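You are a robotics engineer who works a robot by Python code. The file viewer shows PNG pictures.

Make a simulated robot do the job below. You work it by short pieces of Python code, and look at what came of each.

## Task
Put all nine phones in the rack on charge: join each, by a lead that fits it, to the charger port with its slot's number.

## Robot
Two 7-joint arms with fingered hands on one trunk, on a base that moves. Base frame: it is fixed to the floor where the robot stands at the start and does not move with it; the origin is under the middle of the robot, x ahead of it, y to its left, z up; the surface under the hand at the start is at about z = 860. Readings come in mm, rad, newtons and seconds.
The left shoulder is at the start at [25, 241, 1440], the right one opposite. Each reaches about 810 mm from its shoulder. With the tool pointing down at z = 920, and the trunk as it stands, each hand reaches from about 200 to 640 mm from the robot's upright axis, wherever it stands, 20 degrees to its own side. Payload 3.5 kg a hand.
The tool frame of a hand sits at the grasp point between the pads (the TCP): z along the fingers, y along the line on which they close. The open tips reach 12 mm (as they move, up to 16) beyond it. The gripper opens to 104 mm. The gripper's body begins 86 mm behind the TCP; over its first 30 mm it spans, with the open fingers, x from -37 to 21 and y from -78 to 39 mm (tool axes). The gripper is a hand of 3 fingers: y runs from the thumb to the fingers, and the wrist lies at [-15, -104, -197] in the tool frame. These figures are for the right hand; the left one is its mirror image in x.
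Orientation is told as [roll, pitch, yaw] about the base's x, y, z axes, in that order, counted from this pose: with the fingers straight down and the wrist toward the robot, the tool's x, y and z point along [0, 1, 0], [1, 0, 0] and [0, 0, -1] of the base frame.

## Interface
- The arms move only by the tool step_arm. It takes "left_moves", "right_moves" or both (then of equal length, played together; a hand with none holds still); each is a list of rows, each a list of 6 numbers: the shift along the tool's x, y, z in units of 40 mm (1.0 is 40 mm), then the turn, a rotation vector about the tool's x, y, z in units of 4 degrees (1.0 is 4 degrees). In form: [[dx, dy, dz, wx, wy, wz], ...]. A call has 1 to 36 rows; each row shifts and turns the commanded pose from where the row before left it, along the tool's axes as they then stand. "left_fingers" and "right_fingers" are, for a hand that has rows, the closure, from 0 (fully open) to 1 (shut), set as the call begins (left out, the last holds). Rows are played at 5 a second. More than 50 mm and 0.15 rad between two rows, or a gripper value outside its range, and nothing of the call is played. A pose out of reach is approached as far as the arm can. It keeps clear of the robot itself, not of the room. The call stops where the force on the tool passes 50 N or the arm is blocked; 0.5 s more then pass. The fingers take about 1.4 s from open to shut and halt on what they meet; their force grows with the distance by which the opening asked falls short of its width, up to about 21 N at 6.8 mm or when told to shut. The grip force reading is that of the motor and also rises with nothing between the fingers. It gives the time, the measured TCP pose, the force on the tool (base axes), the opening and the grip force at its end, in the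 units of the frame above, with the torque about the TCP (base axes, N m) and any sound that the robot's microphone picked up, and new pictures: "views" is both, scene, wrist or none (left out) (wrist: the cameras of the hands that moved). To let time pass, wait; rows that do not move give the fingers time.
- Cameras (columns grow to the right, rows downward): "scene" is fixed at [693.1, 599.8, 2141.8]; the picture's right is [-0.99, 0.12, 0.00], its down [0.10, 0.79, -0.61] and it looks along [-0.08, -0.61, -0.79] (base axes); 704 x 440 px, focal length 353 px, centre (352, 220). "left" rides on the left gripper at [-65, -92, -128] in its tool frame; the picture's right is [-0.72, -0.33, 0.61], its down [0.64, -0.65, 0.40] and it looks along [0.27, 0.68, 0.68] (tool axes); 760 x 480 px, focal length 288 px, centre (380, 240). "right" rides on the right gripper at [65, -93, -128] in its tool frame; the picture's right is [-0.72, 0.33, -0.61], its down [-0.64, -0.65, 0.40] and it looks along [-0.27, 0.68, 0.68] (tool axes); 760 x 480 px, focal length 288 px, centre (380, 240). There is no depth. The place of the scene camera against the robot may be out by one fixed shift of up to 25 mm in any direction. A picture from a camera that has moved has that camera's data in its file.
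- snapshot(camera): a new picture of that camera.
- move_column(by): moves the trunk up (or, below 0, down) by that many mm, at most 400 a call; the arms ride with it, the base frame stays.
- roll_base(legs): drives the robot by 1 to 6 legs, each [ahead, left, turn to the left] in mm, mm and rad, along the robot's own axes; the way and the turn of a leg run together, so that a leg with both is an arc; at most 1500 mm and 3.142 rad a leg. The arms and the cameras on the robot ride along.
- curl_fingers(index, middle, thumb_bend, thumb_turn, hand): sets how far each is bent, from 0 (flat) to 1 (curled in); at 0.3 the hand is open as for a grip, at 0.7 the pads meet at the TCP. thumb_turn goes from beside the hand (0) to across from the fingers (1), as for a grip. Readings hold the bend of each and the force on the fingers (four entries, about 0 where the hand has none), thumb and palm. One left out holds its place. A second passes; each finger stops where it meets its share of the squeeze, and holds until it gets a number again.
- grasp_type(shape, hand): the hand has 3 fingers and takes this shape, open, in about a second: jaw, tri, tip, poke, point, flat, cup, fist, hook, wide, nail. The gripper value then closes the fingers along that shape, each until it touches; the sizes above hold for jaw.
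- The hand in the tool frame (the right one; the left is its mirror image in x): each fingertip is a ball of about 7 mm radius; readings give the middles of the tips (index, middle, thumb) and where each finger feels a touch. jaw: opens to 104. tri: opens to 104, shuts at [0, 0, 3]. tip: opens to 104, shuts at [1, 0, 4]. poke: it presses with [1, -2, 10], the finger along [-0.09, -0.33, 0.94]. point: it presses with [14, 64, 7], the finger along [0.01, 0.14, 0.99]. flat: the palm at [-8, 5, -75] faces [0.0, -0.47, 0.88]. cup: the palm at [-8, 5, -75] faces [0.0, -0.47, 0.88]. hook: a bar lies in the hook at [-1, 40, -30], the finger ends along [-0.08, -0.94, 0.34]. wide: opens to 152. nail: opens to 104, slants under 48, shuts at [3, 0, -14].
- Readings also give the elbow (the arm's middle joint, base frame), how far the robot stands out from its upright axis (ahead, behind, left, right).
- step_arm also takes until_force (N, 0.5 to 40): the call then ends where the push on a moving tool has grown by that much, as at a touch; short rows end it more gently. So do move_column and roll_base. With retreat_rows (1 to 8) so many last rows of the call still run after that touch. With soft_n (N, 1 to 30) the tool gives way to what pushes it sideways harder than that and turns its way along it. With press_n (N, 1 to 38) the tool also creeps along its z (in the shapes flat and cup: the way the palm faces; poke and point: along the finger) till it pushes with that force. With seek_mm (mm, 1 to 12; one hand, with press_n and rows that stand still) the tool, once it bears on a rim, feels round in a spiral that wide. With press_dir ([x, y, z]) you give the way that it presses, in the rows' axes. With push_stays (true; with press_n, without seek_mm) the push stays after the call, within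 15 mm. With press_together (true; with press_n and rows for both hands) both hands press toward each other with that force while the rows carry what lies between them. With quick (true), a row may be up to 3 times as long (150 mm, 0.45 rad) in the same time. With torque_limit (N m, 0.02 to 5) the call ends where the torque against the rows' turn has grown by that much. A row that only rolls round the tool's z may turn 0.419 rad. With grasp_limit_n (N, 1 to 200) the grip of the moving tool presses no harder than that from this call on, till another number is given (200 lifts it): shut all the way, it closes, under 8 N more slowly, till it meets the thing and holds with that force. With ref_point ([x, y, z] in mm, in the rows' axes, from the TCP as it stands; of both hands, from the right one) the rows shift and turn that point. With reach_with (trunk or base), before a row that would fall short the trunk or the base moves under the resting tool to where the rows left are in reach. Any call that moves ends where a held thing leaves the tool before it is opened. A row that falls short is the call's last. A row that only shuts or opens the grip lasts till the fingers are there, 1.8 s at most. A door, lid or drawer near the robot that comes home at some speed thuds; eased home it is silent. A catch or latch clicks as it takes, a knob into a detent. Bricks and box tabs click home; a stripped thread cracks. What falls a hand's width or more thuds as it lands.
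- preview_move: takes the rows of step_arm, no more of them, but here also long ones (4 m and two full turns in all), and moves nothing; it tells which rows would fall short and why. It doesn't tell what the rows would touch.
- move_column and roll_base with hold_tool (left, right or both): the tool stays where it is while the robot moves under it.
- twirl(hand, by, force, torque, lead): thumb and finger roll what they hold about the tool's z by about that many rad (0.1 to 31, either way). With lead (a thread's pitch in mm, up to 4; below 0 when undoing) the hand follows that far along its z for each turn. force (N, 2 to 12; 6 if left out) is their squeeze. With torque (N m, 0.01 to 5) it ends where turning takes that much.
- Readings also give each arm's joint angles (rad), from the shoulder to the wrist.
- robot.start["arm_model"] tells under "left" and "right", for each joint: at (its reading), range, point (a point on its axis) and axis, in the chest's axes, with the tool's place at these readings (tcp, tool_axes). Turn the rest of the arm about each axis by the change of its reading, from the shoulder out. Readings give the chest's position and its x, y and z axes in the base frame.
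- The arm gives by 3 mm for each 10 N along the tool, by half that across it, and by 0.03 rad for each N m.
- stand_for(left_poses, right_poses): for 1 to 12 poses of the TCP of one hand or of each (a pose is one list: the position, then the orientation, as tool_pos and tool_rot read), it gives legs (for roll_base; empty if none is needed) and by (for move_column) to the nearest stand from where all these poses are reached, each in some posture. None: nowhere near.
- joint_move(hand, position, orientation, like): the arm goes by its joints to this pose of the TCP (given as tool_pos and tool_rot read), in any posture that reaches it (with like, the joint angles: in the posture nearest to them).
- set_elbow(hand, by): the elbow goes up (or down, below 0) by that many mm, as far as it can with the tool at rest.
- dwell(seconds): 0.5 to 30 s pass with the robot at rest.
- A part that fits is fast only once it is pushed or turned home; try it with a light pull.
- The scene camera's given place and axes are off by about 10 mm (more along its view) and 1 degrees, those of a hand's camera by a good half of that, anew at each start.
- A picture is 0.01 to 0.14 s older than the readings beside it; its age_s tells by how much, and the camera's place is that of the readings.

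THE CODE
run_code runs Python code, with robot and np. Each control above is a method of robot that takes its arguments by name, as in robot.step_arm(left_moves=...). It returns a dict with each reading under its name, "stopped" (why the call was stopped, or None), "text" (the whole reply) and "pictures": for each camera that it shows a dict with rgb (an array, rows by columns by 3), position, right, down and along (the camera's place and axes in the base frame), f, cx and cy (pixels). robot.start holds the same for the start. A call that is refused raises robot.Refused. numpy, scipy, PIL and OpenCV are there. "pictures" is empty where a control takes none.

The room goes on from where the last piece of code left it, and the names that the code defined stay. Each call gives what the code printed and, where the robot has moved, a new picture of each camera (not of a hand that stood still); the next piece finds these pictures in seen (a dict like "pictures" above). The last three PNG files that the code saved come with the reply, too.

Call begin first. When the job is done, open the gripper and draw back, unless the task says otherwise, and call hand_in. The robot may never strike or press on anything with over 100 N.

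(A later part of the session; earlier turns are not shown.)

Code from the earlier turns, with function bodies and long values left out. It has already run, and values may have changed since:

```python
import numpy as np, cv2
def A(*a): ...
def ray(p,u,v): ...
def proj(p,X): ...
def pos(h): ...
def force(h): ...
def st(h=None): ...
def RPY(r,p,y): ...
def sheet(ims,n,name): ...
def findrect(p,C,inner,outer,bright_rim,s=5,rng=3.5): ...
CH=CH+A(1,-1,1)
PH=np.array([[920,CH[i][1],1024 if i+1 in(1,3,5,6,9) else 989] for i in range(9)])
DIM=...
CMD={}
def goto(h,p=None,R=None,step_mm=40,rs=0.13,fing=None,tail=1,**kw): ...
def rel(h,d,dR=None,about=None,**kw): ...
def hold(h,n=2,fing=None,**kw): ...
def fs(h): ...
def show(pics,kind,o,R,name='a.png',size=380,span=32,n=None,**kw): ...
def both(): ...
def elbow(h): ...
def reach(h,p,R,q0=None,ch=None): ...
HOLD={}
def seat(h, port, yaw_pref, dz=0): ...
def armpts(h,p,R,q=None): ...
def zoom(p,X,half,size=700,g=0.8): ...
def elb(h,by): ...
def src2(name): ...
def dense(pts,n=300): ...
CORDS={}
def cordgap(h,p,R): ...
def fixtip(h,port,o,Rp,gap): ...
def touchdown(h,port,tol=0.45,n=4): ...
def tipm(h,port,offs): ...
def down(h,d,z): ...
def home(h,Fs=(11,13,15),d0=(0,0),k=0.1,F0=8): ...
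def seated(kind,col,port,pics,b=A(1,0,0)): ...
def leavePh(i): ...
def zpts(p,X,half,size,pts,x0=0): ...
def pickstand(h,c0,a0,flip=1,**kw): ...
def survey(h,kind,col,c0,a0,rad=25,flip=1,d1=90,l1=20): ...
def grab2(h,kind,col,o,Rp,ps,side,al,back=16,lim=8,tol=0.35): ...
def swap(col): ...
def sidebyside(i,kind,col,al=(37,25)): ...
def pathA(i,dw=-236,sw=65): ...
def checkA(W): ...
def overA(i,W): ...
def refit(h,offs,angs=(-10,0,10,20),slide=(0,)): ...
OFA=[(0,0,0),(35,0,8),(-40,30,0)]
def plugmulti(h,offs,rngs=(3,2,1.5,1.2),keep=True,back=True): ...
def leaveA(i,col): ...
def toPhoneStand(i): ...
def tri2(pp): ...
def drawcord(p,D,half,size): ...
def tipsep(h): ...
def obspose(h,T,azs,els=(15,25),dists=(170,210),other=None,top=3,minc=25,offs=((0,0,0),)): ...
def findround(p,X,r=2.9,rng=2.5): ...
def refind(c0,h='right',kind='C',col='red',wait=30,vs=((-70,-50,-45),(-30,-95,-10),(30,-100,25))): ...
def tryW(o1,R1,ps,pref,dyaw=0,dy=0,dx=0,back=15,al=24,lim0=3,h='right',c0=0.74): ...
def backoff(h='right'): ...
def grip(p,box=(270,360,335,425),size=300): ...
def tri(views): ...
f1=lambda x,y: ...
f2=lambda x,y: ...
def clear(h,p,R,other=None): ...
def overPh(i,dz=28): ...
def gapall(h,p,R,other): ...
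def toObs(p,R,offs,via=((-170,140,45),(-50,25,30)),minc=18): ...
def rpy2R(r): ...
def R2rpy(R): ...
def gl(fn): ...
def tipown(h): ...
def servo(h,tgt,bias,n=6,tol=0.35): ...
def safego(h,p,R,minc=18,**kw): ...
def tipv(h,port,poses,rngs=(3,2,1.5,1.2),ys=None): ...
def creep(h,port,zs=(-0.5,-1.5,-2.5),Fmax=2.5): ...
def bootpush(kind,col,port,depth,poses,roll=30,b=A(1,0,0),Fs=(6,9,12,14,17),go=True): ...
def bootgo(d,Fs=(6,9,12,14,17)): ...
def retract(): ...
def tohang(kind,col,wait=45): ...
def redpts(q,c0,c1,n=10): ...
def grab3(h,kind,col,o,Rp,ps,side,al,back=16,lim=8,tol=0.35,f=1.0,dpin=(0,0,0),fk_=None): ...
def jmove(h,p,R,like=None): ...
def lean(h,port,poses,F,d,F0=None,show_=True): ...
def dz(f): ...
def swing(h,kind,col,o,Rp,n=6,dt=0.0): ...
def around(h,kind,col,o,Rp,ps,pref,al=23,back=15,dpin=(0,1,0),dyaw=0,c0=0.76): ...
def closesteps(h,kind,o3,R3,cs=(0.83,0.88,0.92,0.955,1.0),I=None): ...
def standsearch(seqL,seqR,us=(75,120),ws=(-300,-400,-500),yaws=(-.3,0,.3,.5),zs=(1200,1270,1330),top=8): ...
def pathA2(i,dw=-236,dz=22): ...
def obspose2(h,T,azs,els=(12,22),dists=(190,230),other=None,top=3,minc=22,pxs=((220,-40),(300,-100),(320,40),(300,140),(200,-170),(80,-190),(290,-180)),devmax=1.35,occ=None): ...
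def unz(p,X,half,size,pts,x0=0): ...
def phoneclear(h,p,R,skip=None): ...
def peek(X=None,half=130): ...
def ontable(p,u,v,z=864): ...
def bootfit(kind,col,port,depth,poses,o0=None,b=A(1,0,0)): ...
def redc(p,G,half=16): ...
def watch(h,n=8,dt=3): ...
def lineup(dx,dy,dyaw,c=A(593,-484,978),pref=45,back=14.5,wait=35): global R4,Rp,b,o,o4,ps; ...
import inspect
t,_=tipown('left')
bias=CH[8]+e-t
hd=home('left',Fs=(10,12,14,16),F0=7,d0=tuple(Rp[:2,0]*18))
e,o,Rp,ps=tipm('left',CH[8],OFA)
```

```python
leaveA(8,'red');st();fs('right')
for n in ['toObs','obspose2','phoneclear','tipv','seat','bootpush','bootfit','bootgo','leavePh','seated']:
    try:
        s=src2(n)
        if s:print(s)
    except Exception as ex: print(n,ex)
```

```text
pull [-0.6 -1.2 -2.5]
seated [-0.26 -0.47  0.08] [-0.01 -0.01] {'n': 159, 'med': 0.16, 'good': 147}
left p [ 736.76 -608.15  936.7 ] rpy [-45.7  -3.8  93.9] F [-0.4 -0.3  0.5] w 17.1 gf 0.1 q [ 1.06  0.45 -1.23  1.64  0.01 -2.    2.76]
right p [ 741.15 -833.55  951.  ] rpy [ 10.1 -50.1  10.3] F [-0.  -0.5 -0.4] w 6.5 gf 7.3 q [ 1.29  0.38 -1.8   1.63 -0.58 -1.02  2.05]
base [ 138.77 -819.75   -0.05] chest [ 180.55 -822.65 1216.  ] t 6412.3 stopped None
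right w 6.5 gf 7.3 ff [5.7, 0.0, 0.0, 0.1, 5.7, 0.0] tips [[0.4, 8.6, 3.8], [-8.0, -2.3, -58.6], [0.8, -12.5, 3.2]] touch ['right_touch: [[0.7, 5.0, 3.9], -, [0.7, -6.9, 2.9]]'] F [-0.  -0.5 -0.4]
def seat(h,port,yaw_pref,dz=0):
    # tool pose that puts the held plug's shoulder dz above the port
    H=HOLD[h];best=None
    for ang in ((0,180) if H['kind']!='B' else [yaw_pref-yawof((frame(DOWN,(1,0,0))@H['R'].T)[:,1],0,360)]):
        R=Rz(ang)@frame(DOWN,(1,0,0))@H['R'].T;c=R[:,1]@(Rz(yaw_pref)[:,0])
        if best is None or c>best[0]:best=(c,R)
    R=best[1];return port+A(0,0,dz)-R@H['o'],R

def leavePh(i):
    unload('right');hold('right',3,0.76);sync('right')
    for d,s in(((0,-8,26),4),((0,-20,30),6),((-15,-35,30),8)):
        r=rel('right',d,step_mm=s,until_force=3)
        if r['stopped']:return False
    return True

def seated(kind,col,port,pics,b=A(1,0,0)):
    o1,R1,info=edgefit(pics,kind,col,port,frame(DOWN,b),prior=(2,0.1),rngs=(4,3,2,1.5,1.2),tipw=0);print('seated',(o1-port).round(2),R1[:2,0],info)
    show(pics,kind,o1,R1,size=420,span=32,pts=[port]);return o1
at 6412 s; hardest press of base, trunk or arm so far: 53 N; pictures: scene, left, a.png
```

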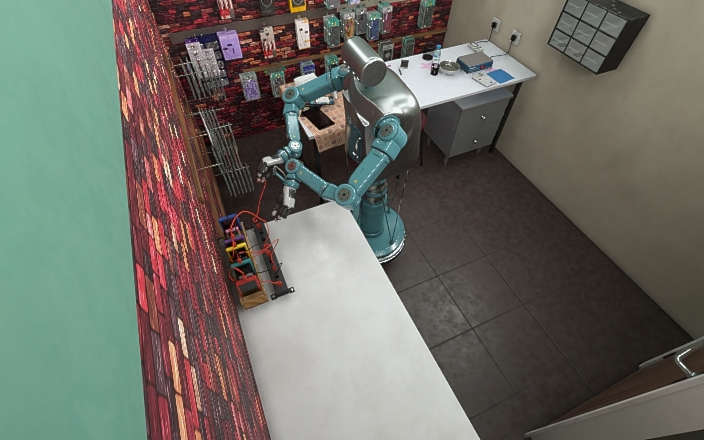

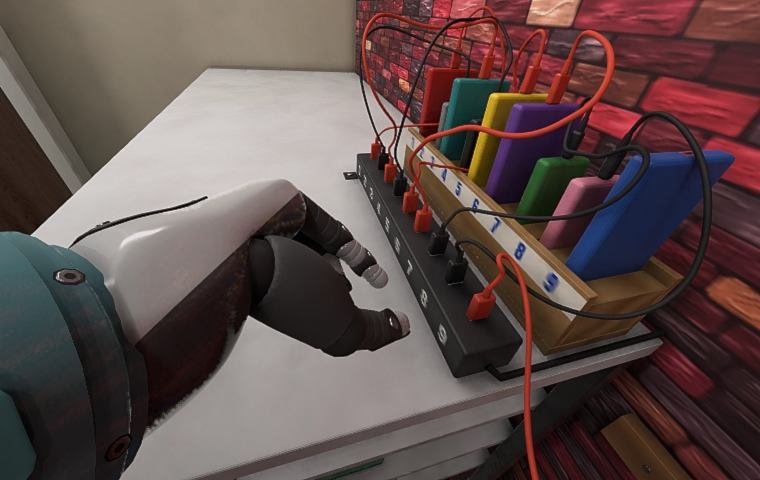

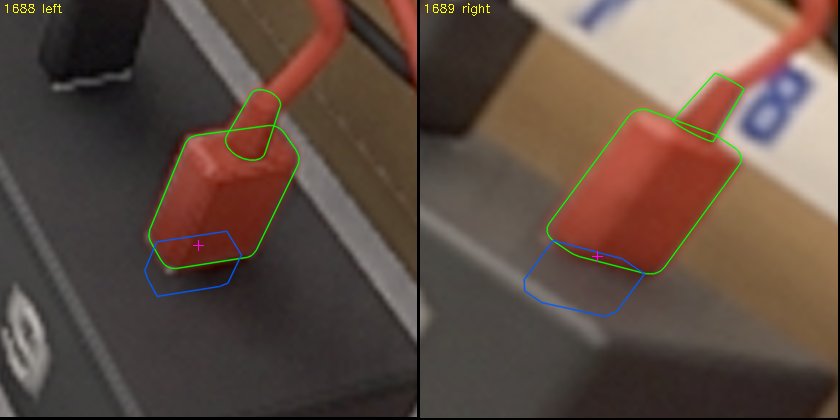

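```python
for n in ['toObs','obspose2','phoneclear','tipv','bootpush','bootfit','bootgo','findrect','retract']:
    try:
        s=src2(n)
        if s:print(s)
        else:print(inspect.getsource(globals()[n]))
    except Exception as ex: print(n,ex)
print(elbow('left'))
elb('left',100.)
toPhoneStand(8);fs('right')
```

```text
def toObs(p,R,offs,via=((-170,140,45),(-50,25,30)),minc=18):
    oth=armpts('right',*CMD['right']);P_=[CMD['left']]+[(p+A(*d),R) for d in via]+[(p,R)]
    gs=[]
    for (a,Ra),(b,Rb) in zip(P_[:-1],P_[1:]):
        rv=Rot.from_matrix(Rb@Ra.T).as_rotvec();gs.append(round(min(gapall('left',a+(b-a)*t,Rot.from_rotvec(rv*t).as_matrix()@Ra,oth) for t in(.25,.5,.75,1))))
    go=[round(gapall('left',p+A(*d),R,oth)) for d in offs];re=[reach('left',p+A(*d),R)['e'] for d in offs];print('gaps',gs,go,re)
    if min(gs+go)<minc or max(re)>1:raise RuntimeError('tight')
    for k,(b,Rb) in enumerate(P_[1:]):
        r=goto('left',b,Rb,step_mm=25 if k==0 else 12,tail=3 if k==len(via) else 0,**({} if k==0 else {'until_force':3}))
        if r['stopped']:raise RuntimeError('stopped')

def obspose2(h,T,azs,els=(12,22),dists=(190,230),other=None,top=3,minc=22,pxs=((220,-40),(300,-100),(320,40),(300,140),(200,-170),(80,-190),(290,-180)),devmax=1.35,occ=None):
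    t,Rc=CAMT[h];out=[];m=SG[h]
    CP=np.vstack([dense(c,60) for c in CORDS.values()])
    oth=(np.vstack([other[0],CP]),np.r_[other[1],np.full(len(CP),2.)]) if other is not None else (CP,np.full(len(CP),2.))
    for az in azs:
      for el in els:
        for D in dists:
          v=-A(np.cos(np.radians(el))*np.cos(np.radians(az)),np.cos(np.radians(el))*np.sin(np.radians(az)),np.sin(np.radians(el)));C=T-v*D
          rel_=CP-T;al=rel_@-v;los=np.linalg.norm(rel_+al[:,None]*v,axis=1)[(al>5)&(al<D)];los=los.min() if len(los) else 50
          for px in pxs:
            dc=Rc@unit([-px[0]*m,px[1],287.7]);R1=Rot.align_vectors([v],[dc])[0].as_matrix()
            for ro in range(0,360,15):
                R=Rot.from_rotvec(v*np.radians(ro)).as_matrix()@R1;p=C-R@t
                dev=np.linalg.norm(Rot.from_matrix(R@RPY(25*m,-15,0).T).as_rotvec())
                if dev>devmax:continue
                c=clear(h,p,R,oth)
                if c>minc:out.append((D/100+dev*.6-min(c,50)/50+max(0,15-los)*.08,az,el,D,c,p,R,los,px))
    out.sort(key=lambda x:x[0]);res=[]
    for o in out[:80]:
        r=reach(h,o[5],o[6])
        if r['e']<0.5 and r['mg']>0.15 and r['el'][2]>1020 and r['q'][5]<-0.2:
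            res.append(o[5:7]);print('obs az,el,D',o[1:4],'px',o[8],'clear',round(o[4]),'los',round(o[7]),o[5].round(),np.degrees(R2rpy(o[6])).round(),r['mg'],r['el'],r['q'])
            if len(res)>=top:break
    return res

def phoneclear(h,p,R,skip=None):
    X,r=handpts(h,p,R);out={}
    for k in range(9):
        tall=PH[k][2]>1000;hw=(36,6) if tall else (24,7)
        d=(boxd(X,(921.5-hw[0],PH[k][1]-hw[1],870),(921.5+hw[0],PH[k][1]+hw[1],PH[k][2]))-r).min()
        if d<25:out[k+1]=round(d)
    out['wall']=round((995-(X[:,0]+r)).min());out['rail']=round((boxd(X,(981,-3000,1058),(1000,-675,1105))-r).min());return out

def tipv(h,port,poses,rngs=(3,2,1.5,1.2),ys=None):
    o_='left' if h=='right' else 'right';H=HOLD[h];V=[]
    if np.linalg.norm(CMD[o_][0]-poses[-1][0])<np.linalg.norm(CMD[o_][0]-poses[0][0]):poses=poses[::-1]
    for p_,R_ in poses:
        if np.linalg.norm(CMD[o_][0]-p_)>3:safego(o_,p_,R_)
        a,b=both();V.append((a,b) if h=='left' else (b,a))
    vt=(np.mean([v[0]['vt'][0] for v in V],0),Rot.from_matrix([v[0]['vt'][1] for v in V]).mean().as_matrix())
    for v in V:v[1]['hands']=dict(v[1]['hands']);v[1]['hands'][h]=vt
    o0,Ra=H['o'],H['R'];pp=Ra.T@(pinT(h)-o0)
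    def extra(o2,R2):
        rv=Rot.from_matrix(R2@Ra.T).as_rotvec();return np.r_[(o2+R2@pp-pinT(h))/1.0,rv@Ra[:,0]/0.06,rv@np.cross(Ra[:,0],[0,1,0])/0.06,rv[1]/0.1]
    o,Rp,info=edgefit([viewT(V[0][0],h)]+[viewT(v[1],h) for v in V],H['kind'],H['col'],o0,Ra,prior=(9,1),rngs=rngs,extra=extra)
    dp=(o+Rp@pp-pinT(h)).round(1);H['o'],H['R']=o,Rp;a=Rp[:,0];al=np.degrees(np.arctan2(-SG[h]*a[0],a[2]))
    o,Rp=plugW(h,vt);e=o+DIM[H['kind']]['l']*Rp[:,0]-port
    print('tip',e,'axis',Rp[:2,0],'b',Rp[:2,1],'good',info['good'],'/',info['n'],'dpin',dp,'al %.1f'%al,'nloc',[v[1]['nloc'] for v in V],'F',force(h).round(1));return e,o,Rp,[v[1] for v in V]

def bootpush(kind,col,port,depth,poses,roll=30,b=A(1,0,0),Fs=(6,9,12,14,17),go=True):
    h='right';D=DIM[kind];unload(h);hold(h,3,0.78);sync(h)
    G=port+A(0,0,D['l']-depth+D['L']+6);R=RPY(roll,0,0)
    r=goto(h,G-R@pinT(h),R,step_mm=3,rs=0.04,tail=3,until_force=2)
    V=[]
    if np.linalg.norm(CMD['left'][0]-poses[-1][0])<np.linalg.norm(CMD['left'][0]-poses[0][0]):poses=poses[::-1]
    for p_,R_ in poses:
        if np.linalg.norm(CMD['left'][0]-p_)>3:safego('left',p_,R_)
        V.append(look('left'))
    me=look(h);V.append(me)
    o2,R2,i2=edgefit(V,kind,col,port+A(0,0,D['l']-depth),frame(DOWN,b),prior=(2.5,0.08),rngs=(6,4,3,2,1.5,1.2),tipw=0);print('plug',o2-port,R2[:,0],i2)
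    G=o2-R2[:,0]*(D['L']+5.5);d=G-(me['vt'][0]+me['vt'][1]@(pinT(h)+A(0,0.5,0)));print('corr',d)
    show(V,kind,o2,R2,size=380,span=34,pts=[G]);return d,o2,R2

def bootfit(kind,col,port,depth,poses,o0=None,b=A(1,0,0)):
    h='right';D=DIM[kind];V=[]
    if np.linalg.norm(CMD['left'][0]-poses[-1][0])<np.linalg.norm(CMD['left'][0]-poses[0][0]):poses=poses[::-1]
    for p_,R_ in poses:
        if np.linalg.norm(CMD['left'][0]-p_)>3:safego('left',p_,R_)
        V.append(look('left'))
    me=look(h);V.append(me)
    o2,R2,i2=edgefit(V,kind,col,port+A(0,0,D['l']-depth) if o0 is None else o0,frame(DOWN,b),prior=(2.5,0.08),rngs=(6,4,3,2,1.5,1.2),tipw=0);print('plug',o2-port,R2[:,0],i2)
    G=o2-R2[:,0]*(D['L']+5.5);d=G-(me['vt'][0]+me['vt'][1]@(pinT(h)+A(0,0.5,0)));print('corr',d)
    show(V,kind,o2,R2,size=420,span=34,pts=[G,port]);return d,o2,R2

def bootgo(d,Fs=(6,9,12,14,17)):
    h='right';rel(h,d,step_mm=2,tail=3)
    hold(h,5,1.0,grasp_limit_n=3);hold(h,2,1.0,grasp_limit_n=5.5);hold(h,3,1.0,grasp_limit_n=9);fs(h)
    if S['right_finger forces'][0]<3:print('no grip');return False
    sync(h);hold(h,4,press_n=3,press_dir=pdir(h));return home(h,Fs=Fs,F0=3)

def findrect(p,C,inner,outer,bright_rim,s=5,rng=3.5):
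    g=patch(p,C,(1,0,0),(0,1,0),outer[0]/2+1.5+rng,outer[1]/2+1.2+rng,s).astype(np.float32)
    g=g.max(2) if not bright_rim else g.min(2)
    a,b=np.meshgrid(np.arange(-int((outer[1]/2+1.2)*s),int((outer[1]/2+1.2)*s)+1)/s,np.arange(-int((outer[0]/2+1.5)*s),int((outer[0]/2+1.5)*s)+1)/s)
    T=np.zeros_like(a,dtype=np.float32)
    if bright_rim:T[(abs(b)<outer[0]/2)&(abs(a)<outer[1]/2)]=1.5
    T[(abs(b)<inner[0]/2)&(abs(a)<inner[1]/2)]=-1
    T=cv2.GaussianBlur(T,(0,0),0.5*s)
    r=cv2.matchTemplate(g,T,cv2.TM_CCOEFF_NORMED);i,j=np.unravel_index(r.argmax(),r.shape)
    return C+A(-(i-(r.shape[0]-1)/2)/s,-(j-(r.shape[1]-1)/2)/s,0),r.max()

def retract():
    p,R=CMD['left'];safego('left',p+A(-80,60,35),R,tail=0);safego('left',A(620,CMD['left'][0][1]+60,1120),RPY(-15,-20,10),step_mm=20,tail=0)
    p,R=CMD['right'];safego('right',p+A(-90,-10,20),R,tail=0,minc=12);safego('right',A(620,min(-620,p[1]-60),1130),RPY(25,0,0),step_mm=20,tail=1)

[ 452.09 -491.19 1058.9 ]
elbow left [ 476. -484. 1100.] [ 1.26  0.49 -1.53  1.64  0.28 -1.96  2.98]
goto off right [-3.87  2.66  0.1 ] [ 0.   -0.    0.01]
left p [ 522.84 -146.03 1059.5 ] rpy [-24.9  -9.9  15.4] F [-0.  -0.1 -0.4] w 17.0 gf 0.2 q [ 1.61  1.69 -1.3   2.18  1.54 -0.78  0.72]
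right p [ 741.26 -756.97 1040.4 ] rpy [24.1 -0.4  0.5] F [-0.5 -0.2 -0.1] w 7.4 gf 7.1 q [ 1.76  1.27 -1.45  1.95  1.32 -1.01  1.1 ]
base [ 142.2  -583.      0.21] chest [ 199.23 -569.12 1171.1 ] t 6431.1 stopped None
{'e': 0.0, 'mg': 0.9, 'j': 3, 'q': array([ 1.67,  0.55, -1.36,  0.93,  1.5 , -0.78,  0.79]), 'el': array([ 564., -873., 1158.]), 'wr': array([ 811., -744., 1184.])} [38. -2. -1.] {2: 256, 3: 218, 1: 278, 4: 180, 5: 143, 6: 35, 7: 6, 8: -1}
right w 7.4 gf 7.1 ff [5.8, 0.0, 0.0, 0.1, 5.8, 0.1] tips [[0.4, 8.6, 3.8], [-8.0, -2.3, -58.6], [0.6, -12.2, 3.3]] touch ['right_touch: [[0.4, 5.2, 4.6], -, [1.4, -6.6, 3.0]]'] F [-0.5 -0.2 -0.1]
at 6431 s; hardest press of base, trunk or arm so far: 53 N; pictures: scene, right, left
```

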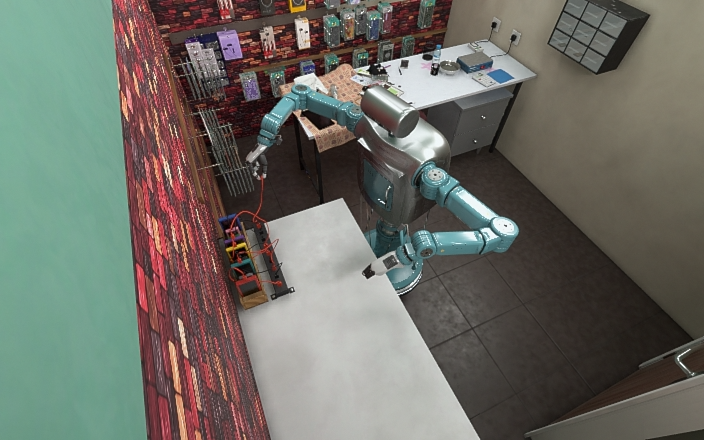

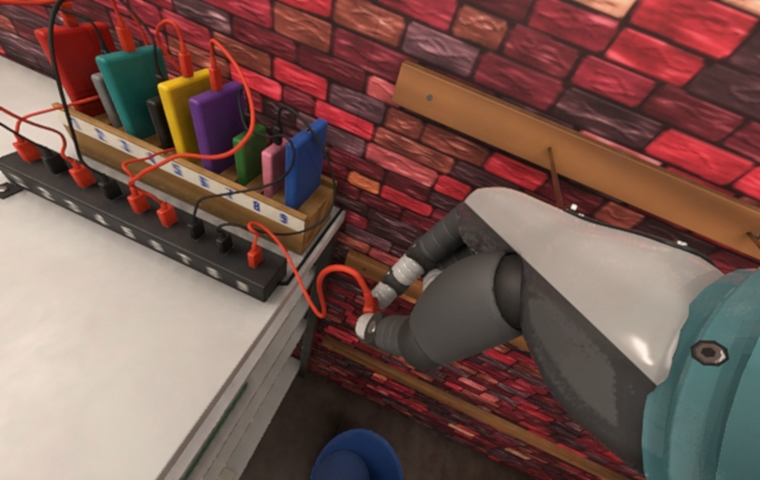

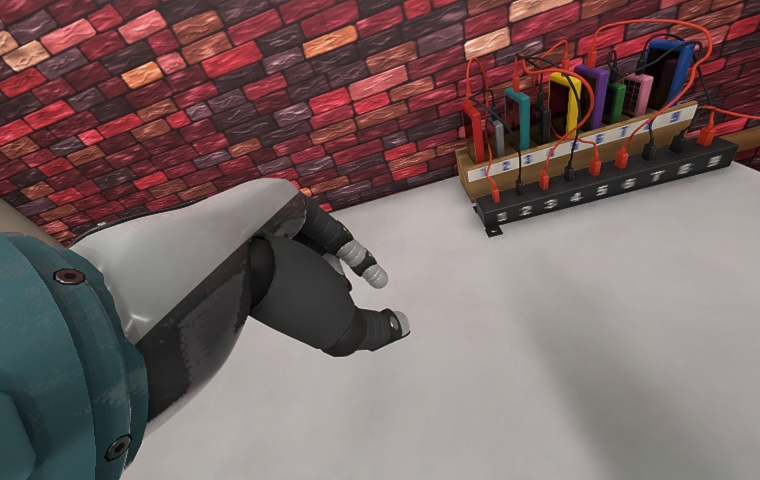

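```python
port=PH[8].copy()
pS,RS=seat('right',port,0,0);print(pS,np.degrees(R2rpy(RS)),HOLD['right']['kind'],HOLD['right']['col'],DIM['C'])
other=armpts('right',pS+A(0,0,10),RS)
P1=obspose2('left',port,(178,186,194),other=other)
P2=obspose2('left',port,(142,150,158),els=(15,22,30),other=other)
for p_,R_ in (((790,-730,1090),RPY(30,0,0)),((870,-680,1105),RS),(pS+A(6,-10,60),RS),(pS+A(6,0,30),RS),(pS+A(4,0,12),RS),(pS,RS)):
    p_=A(*p_);r=reach('right',p_,R_);print(p_.round(),r['e'],r['mg'],r['el'],phoneclear('right',p_,R_),{k:v for k,v in cordgap('right',p_,R_).items() if v<40},'dist A',round(np.linalg.norm(p_-CH[8]-A(0,0,30))))
print(np.round(CORDS[8]))
```

```text
[ 921.58 -613.71 1040.45] [37.59 -1.68 -0.87] C red {'L': 23.7, 'W': 12.0, 'T': 7.1, 'r': 2.2, 'l': 6.6, 'w': 8.3, 't': 2.6, 'bl': 9.0, 'b0': 2.8, 'b1': 2.05}
obs az,el,D (178, 12, 190) px (300, -100) clear 47 los 6 [ 864. -475. 1095.] [ 29. -55.  -0.] 0.21 [ 468. -352. 1146.] [ 1.66 -0.19 -1.69  0.95 -0.12 -1.35  1.44]
obs az,el,D (178, 12, 190) px (300, -100) clear 51 los 6 [ 870. -495. 1127.] [ 54. -53. -24.] 0.17 [ 468. -365. 1159.] [ 1.72 -0.24 -1.75  0.9  -0.16 -1.27  1.27]
obs az,el,D (178, 12, 190) px (320, 40) clear 36 los 6 [ 874. -485. 1092.] [-13. -66.  29.] 0.26 [ 464. -337. 1108.] [ 1.52 -0.14 -1.59  0.97 -0.46 -1.26  1.86]
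obs az,el,D (150, 15, 190) px (300, -100) clear 23 los 8 [ 936. -480. 1122.] [ 46. -51. -45.] 0.33 [ 468. -316. 1135.] [ 1.61 -0.07 -1.43  0.74 -0.47 -0.45  1.34]
obs az,el,D (158, 22, 190) px (320, 40) clear 39 los 4 [ 933. -528. 1149.] [ 46. -55. -52.] 0.24 [ 468. -342. 1133.] [ 1.58 -0.16 -1.23  0.65 -0.71 -0.27  1.43]
obs az,el,D (158, 22, 190) px (300, -100) clear 38 los 4 [ 930. -491. 1135.] [ 49. -43. -40.] 0.25 [ 470. -340. 1168.] [ 1.73 -0.15 -1.59  0.72 -0.06 -0.61  1.06]
[ 790. -730. 1090.] 0.0 0.81 [  479. -1018.  1186.] {'wall': 156, 'rail': 147} {} dist A 204
[ 870. -680. 1105.] 0.0 1.1 [ 529. -956. 1184.] {'wall': 78, 'rail': 71} {} dist A 199
[ 928. -624. 1100.] 0.0 0.79 [ 565. -863. 1187.] {'wall': 21, 'rail': 34} {} dist A 206
[ 928. -614. 1070.] 0.0 0.82 [ 566. -862. 1172.] {'wall': 21, 'rail': 17} {6: 39, 7: 34, 8: 22} dist A 181
[ 926. -614. 1052.] 0.0 0.85 [ 565. -867. 1163.] {9: 15, 'wall': 23, 'rail': 15} {6: 36, 7: 17, 8: 6} dist A 166
[ 922. -614. 1040.] 0.0 0.9 [ 564. -873. 1158.] {9: 3, 'wall': 27, 'rail': 18} {6: 35, 7: 6, 8: -1} dist A 155
[[ 817. -572.  930.]
 [ 807. -570.  943.]
 [ 805. -580.  954.]
 [ 809. -593.  960.]
 [ 813. -609.  960.]
 [ 818. -625.  962.]
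 [ 824. -640.  964.]
 [ 832. -654.  966.]
 [ 842. -666.  968.]
 [ 856. -674.  973.]
 [ 870. -677.  980.]
 [ 880. -673.  991.]
 [ 889. -663.  999.]
 [ 898. -652. 1008.]
 [ 903. -640. 1017.]
 [ 907. -625. 1024.]
 [ 911. -611. 1032.]
 [ 916. -597. 1035.]
 [ 920. -582. 1036.]
 [ 922. -572. 1020.]]
at 6431 s; hardest press of base, trunk or arm so far: 53 N; pictures: none, as the robot has not moved
```

```python
for p_,R_ in (((790,-730,1090),RPY(30,0,0)),((865,-680,1108),RS),(pS+A(0,-12,58),RS)):
    r=goto('right',A(*p_),R_,step_mm=6,rs=0.05,tail=0,until_force=3)
    if r['stopped']:break
    print(pos('right').round(),force('right').round(1),round(tipsep('right'),1))
hold('right',2);fs('right')
```

```text
[ 789. -730. 1091.] [-0.8 -0.3 -0.7] 20.8
[ 867. -678. 1108.] [-0.2  0.2 -0.2] 22.6
[ 920. -625. 1097.] [-0.  -0.5 -1. ] 21.6
right w 6.7 gf 7.2 ff [5.6, 0.1, 0.0, 0.0, 5.7, 0.0] tips [[1.0, 10.3, 3.6], [-8.0, -2.3, -58.6], [-0.3, -10.2, 3.1]] touch ['right_touch: [[0.9, 6.3, 3.8], -, [1.0, -6.2, 3.7]]'] F [-0.2 -0.4 -0.2]
at 6443 s; hardest press of base, trunk or arm so far: 53 N; pictures: scene, right
```

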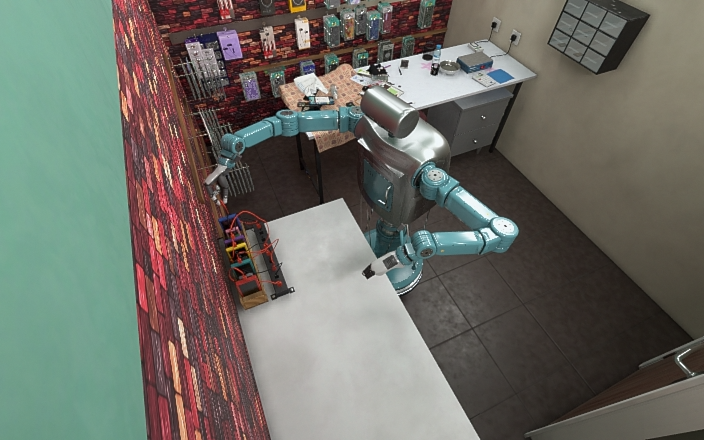

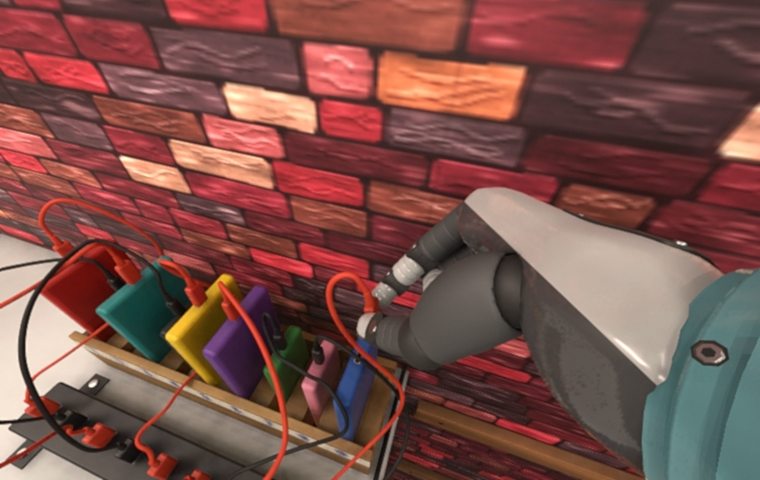

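```python
PO=[P1[0],P2[0]]
goto('left',(620,-330,1120),RPY(-5,-30,10),step_mm=20,tail=0)
toObs(*PO[0],[(0,0,0)])
o,Rp,ps=refit('right',[(0,0,0)]);print(o-port,Rp[:,0],Rp[:,1])
show(ps,'C',o,Rp,size=480,span=40,pts=[port])
```

```text
gaps [110, 34, 43] [47] [0.0]
right al 53.9 tilt_y 0.1 pinch in plug [-16.73  -1.52   2.07] {'n': 105, 'med': 0.1, 'good': 98} [(98, 20), (97, 10), (38, 0), (15, -10)]
[ -0.61 -15.61  56.26] [ 0.02 -0.28 -0.96] [1.   0.04 0.01]
at 6458 s; hardest press of base, trunk or arm so far: 53 N; pictures: scene, left, a.png
```

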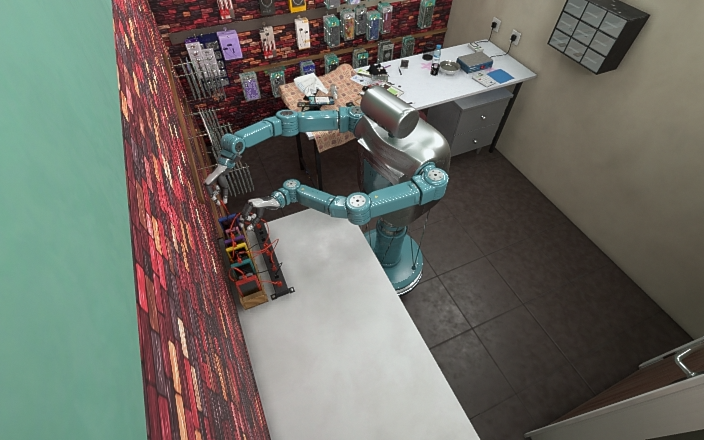

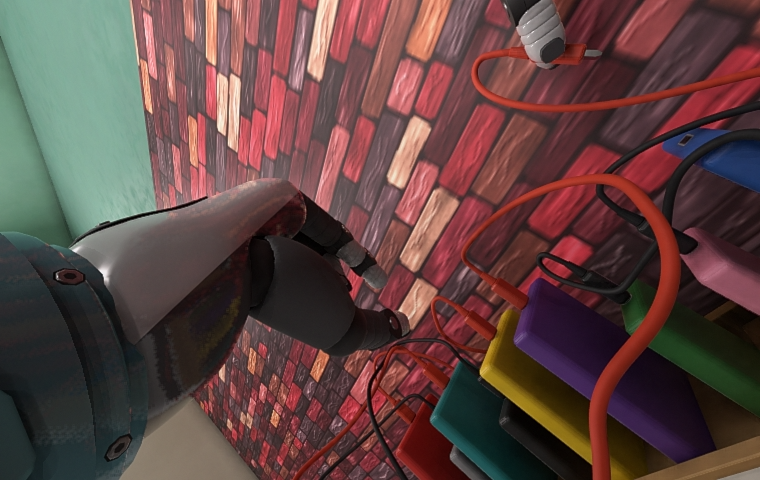

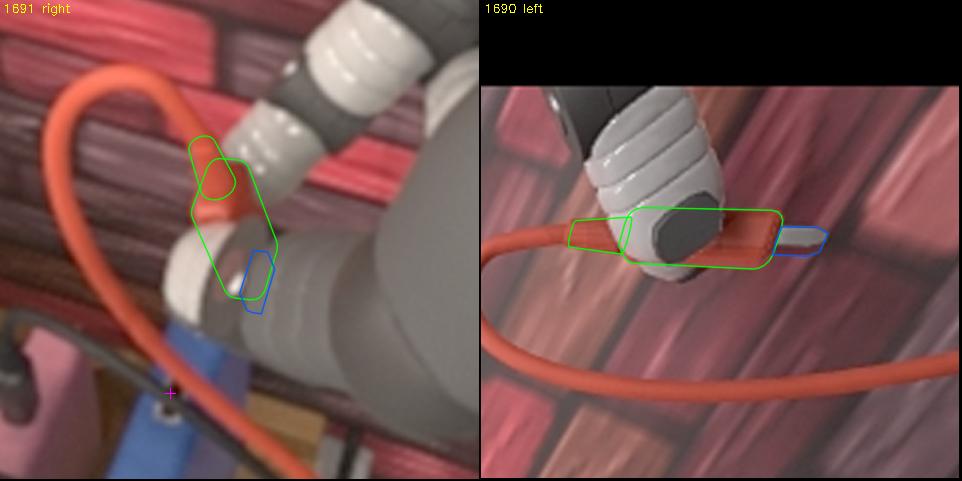

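```python
pS,RS=seat('right',port,0,0);print(pS,np.degrees(R2rpy(RS)))
for dz in (50,30,12,0):
    p_=pS+A(3,0,dz);r=reach('right',p_,RS);print(p_.round(),r['e'],r['mg'],r['el'],r['wr'],phoneclear('right',p_,RS),{k:v for k,v in cordgap('right',p_,RS).items() if v<40},round(clear('right',p_,RS,armpts('left',*CMD['left']))))
a,b=both();print(a['cam'] if 'cam' in a else a.keys())
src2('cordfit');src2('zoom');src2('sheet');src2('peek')
```

```text
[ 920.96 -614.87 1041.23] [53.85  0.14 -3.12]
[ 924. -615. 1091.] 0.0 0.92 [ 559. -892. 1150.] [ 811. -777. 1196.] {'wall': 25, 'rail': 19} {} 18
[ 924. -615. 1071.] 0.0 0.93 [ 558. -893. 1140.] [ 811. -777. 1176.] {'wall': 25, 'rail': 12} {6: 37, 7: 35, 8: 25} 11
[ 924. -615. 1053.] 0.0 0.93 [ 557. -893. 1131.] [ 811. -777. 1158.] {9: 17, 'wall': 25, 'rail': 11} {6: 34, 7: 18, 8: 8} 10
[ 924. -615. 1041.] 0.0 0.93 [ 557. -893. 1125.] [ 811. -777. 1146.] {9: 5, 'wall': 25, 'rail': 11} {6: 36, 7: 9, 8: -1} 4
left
at 6458 s; hardest press of base, trunk or arm so far: 53 N; pictures: none, as the robot has not moved
```

```python
r=goto('right',pS+A(0,0,34),RS,step_mm=3,rs=0.03,tail=2,until_force=2.5);print(r['stopped'])
o,Rp,ps=refit('right',[(0,0,0)],angs=(-10,0,10));print(o-port,Rp[:,0],Rp[:,1])
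show(ps,'C',o,Rp,size=480,span=50,pts=[port]);fs('right')
```

```text
None
right al 54.2 tilt_y 2.1 pinch in plug [-16.46  -1.72   1.98] {'n': 92, 'med': 0.15, 'good': 83} [(83, 0), (34, -10), (34, 10)]
[ 1.95 -0.47 35.03] [ 0.03 -0.   -1.  ] [ 1.   -0.03  0.03]
right w 6.3 gf 7.2 ff [5.7, 0.1, 0.0, 0.1, 5.6, 0.0] tips [[1.0, 10.3, 3.6], [-8.0, -2.3, -58.6], [0.1, -12.7, 2.8]] touch ['right_touch: [[0.8, 6.9, 4.1], -, [-0.6, -5.8, 3.0]]'] F [ 0.3  0.1 -0.4]
at 6460 s; hardest press of base, trunk or arm so far: 53 N; pictures: scene, right, a.png
```

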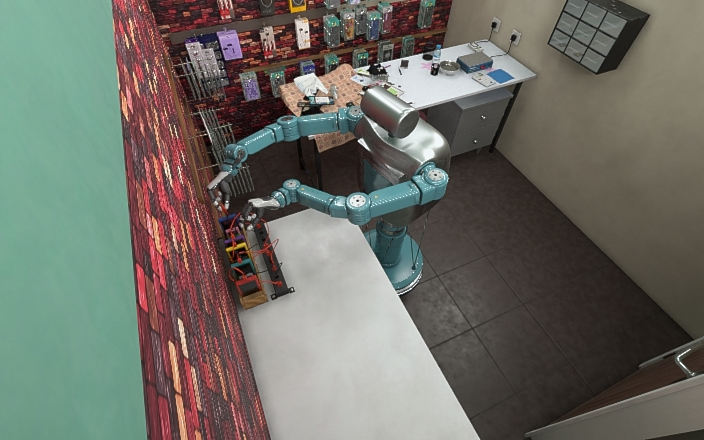

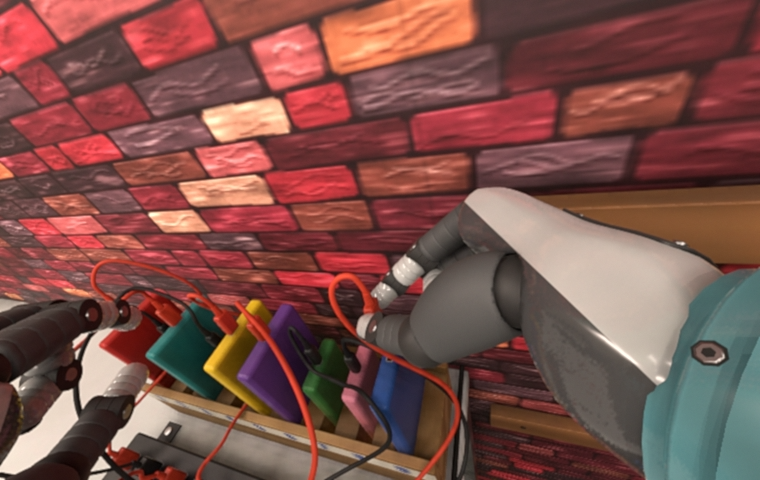

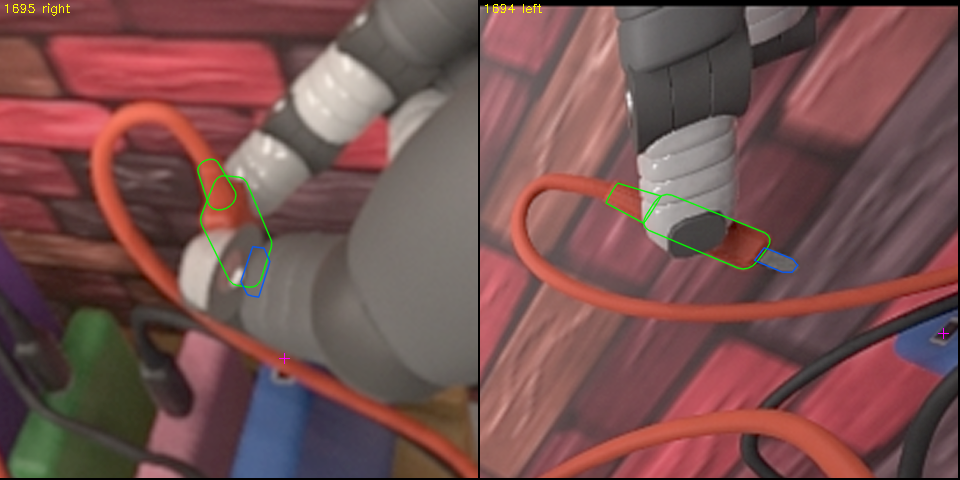

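```python
a,b=both();X=port+A(0,0,15)
sheet([zoom(a,X,110,660),zoom(b,X,110,660)],2,'a.png');print(a['position'].round(),b['position'].round())
```

```text
[ 736. -603. 1065.] [ 827. -678. 1215.]
at 6460 s; hardest press of base, trunk or arm so far: 53 N; pictures: a.png
```

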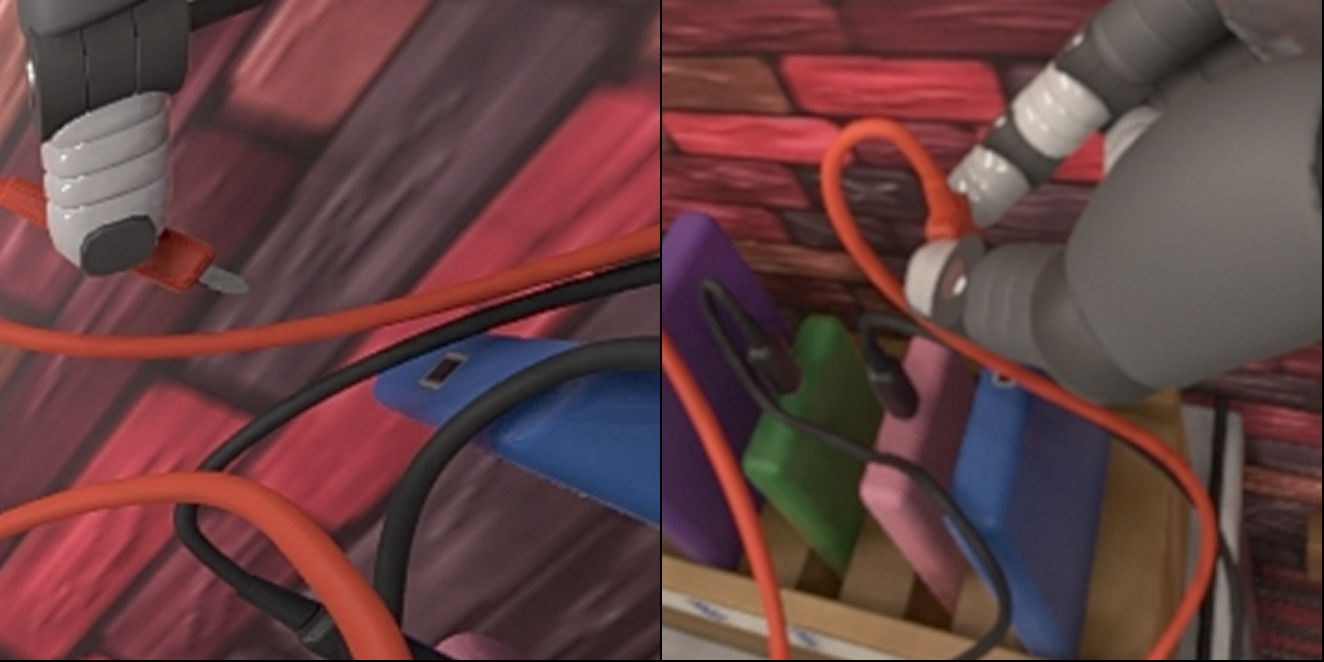

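```python
la=unz(a,X,110,660,[(0,335),(100,348),(200,344),(300,331),(400,310),(500,283),(600,253),(659,237)])
lb=unz(b,X,110,660,[(830,180),(845,232),(880,280),(925,325),(975,357),(1040,388),(1105,418),(1160,455),(1200,495),(1210,540),(1195,595),(1160,650)],x0=662)
def crossfit(pa,la,pb,lb):
    La=dense(np.c_[np.array(la),np.zeros(len(la))],200)[:,:2];out=[]
    for u,v in lb:
        o_,d_=ray(pb,u,v);ts=np.arange(100,330,0.5);Pt=o_+ts[:,None]*d_;U=proj(pa,Pt);D=np.linalg.norm(U[:,None]-La[None],axis=2).min(1);k=D.argmin();out.append((Pt[k].round(1),round(D[k],1)))
    return out
for x in crossfit(a,la,b,lb):print(x)
la8=unz(a,X,110,660,[(185,520),(210,465),(260,425),(330,385),(400,352),(480,322),(560,295),(659,268)])
lb8=unz(b,X,110,660,[(868,330),(890,322),(920,330),(970,358),(1040,392),(1105,422),(1160,465),(1225,545)],x0=662)
print()
for x in crossfit(a,la8,b,lb8):print(x)
```

```text
(array([ 925.7, -583. , 1084.2]), np.float64(18.9))
(array([ 916.3, -589. , 1079.6]), np.float64(5.5))
(array([ 913.5, -594. , 1067.5]), np.float64(0.2))
(array([ 912.1, -600.7, 1053.7]), np.float64(0.2))
(array([ 913. , -608.8, 1041. ]), np.float64(0.5))
(array([ 914.6, -620.9, 1027.6]), np.float64(0.1))
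(array([ 914.6, -634.5, 1017.8]), np.float64(12.5))
(array([ 906.5, -648.5, 1022.7]), np.float64(79.9))
(array([ 897.3, -658.1, 1029.7]), np.float64(140.5))
(array([ 887.6, -661.2, 1035.5]), np.float64(176.0))
(array([ 877.1, -659.7, 1039.2]), np.float64(191.5))
(array([ 867.7, -654.9, 1039.9]), np.float64(184.8))

(array([ 918.1, -578.2, 1036.3]), np.float64(0.3))
(array([ 919.9, -584.2, 1038.3]), np.float64(0.3))
(array([ 919.2, -592.2, 1037.6]), np.float64(0.5))
(array([ 916.4, -604.6, 1033.1]), np.float64(0.3))
(array([ 915.8, -619.6, 1022.8]), np.float64(0.3))
(array([ 914.8, -634. , 1015.2]), np.float64(21.6))
(array([ 904.9, -648.5, 1021.5]), np.float64(92.8))
(array([ 886.9, -664. , 1036.6]), np.float64(204.3))
at 6460 s; hardest press of base, trunk or arm so far: 53 N; pictures: none, as the robot has not moved
```

```python
tip=o+DIM['C']['l']*Rp[:,0];print(tip-port)
fixtip('right',port+A(6,0,0),o,Rp,26)
r=rel('right',(0,0,-12),step_mm=2,tail=3,until_force=2);print(r['stopped'])
o,Rp,ps=refit('right',[(0,0,0)],angs=(-7,0,7));print(o+6.6*Rp[:,0]-port,Rp[:,0],Rp[:,1])
X=port+A(0,0,15);b,a=ps[0],ps[1]
sheet([zoom(a,X,90,660),zoom(b,X,90,660)],2,'a.png');fs('right')
```

```text
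[ 2.17 -0.5  28.43]
None
right al 53.8 tilt_y 1.4 pinch in plug [-16.5   -1.81   2.04] {'n': 92, 'med': 0.16, 'good': 74} [(74, -7), (74, 0), (74, 7)]
[ 5.37  1.23 13.13] [-0.01  0.   -1.  ] [ 1.    0.04 -0.01]
right w 6.3 gf 7.2 ff [5.7, 0.0, 0.1, 0.0, 5.7, 0.1] tips [[1.0, 10.3, 3.6], [-8.0, -2.3, -58.6], [0.1, -12.7, 2.8]] touch ['right_touch: [[0.7, 5.6, 3.9], -, [0.4, -6.6, 2.6]]'] F [-0.3 -0.2  0. ]
at 6464 s; hardest press of base, trunk or arm so far: 53 N; pictures: scene, right, a.png
```

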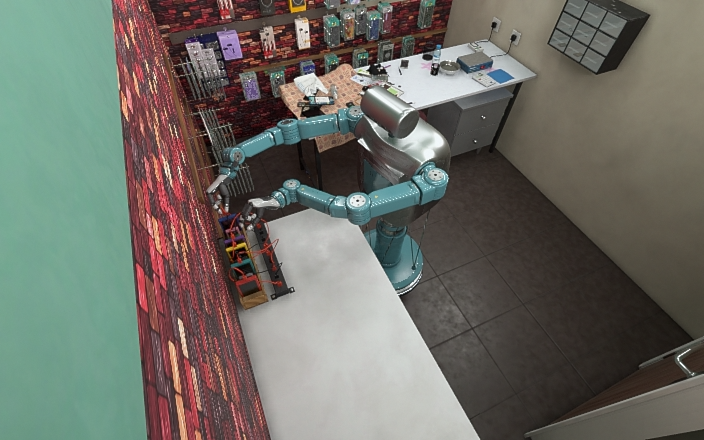

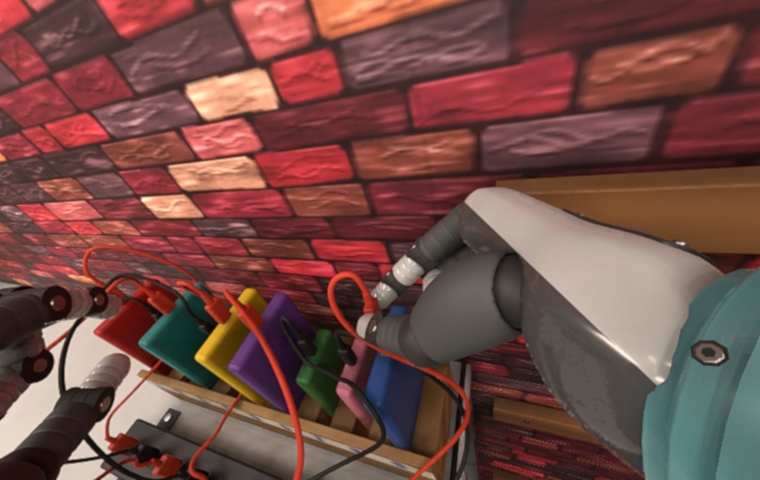

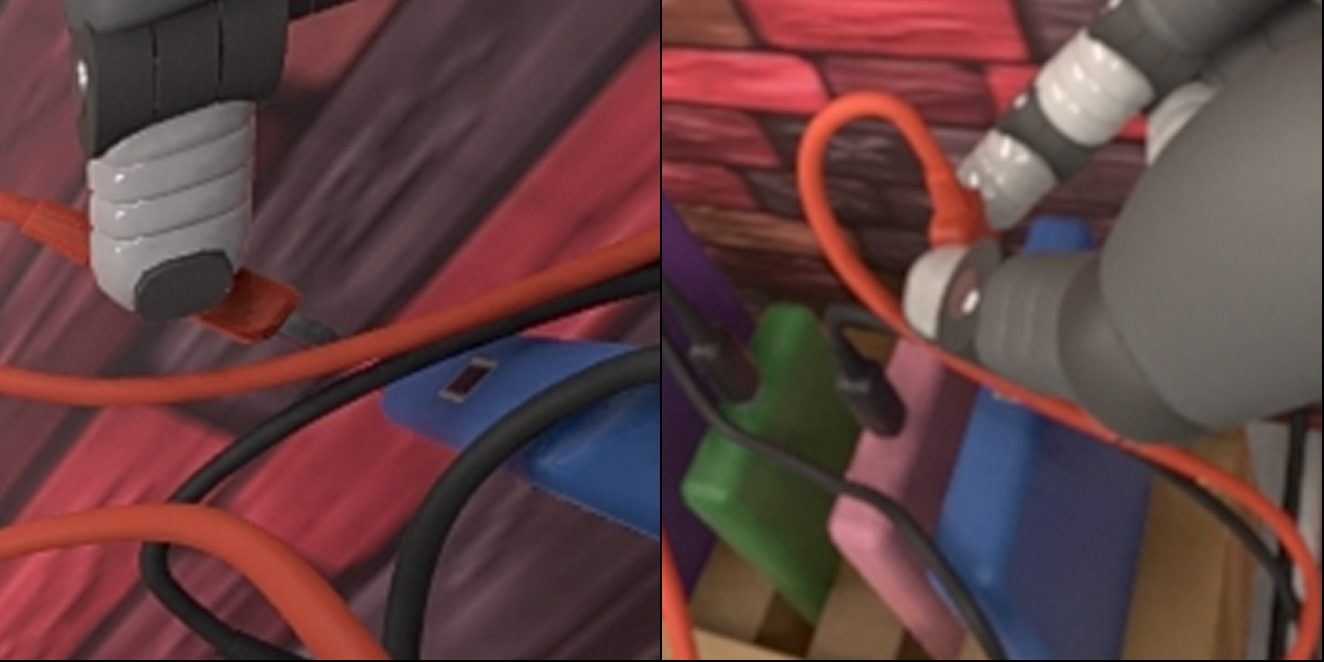

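```python
la=unz(a,X,90,660,[(0,380),(100,392),(200,386),(300,366),(400,338),(500,304),(600,267),(659,244)])
lb=unz(b,X,90,660,[(830,235),(860,285),(900,327),(950,360),(1000,385),(1060,412)],x0=662)
for x in crossfit(a,la,b,lb):print(x)
e,o,Rp,ps=tipv('right',port,PO)
show(ps,'C',o,Rp,size=600,span=30,pts=[port])
for q in ps:
    print(findrect(q,port,(8.6,2.9),(10.2,4.4),True))
```

```text
(array([ 918.9, -589.2, 1067. ]), np.float64(1.5))
(array([ 915.7, -592.8, 1057.7]), np.float64(0.2))
(array([ 914.1, -597.8, 1048.3]), np.float64(0.3))
(array([ 914. , -604.6, 1039.4]), np.float64(0.2))
(array([ 914.4, -612. , 1032.3]), np.float64(0.3))
(array([ 915. , -621.3, 1024.6]), np.float64(0.5))
tip [ 3.81  1.3  13.07] axis [-0.04  0.01] b [1.   0.04] good 130 / 162 dpin [-0.1 -0.8  0. ] al 53.5 nloc [243, 263] F [0.3 0.4 0.3]
(array([ 920.94, -610.53, 1023.06]), np.float32(0.7801008))
(array([ 921.14, -610.33, 1023.06]), np.float32(0.8521327))
at 6466 s; hardest press of base, trunk or arm so far: 53 N; pictures: scene, left, a.png
```

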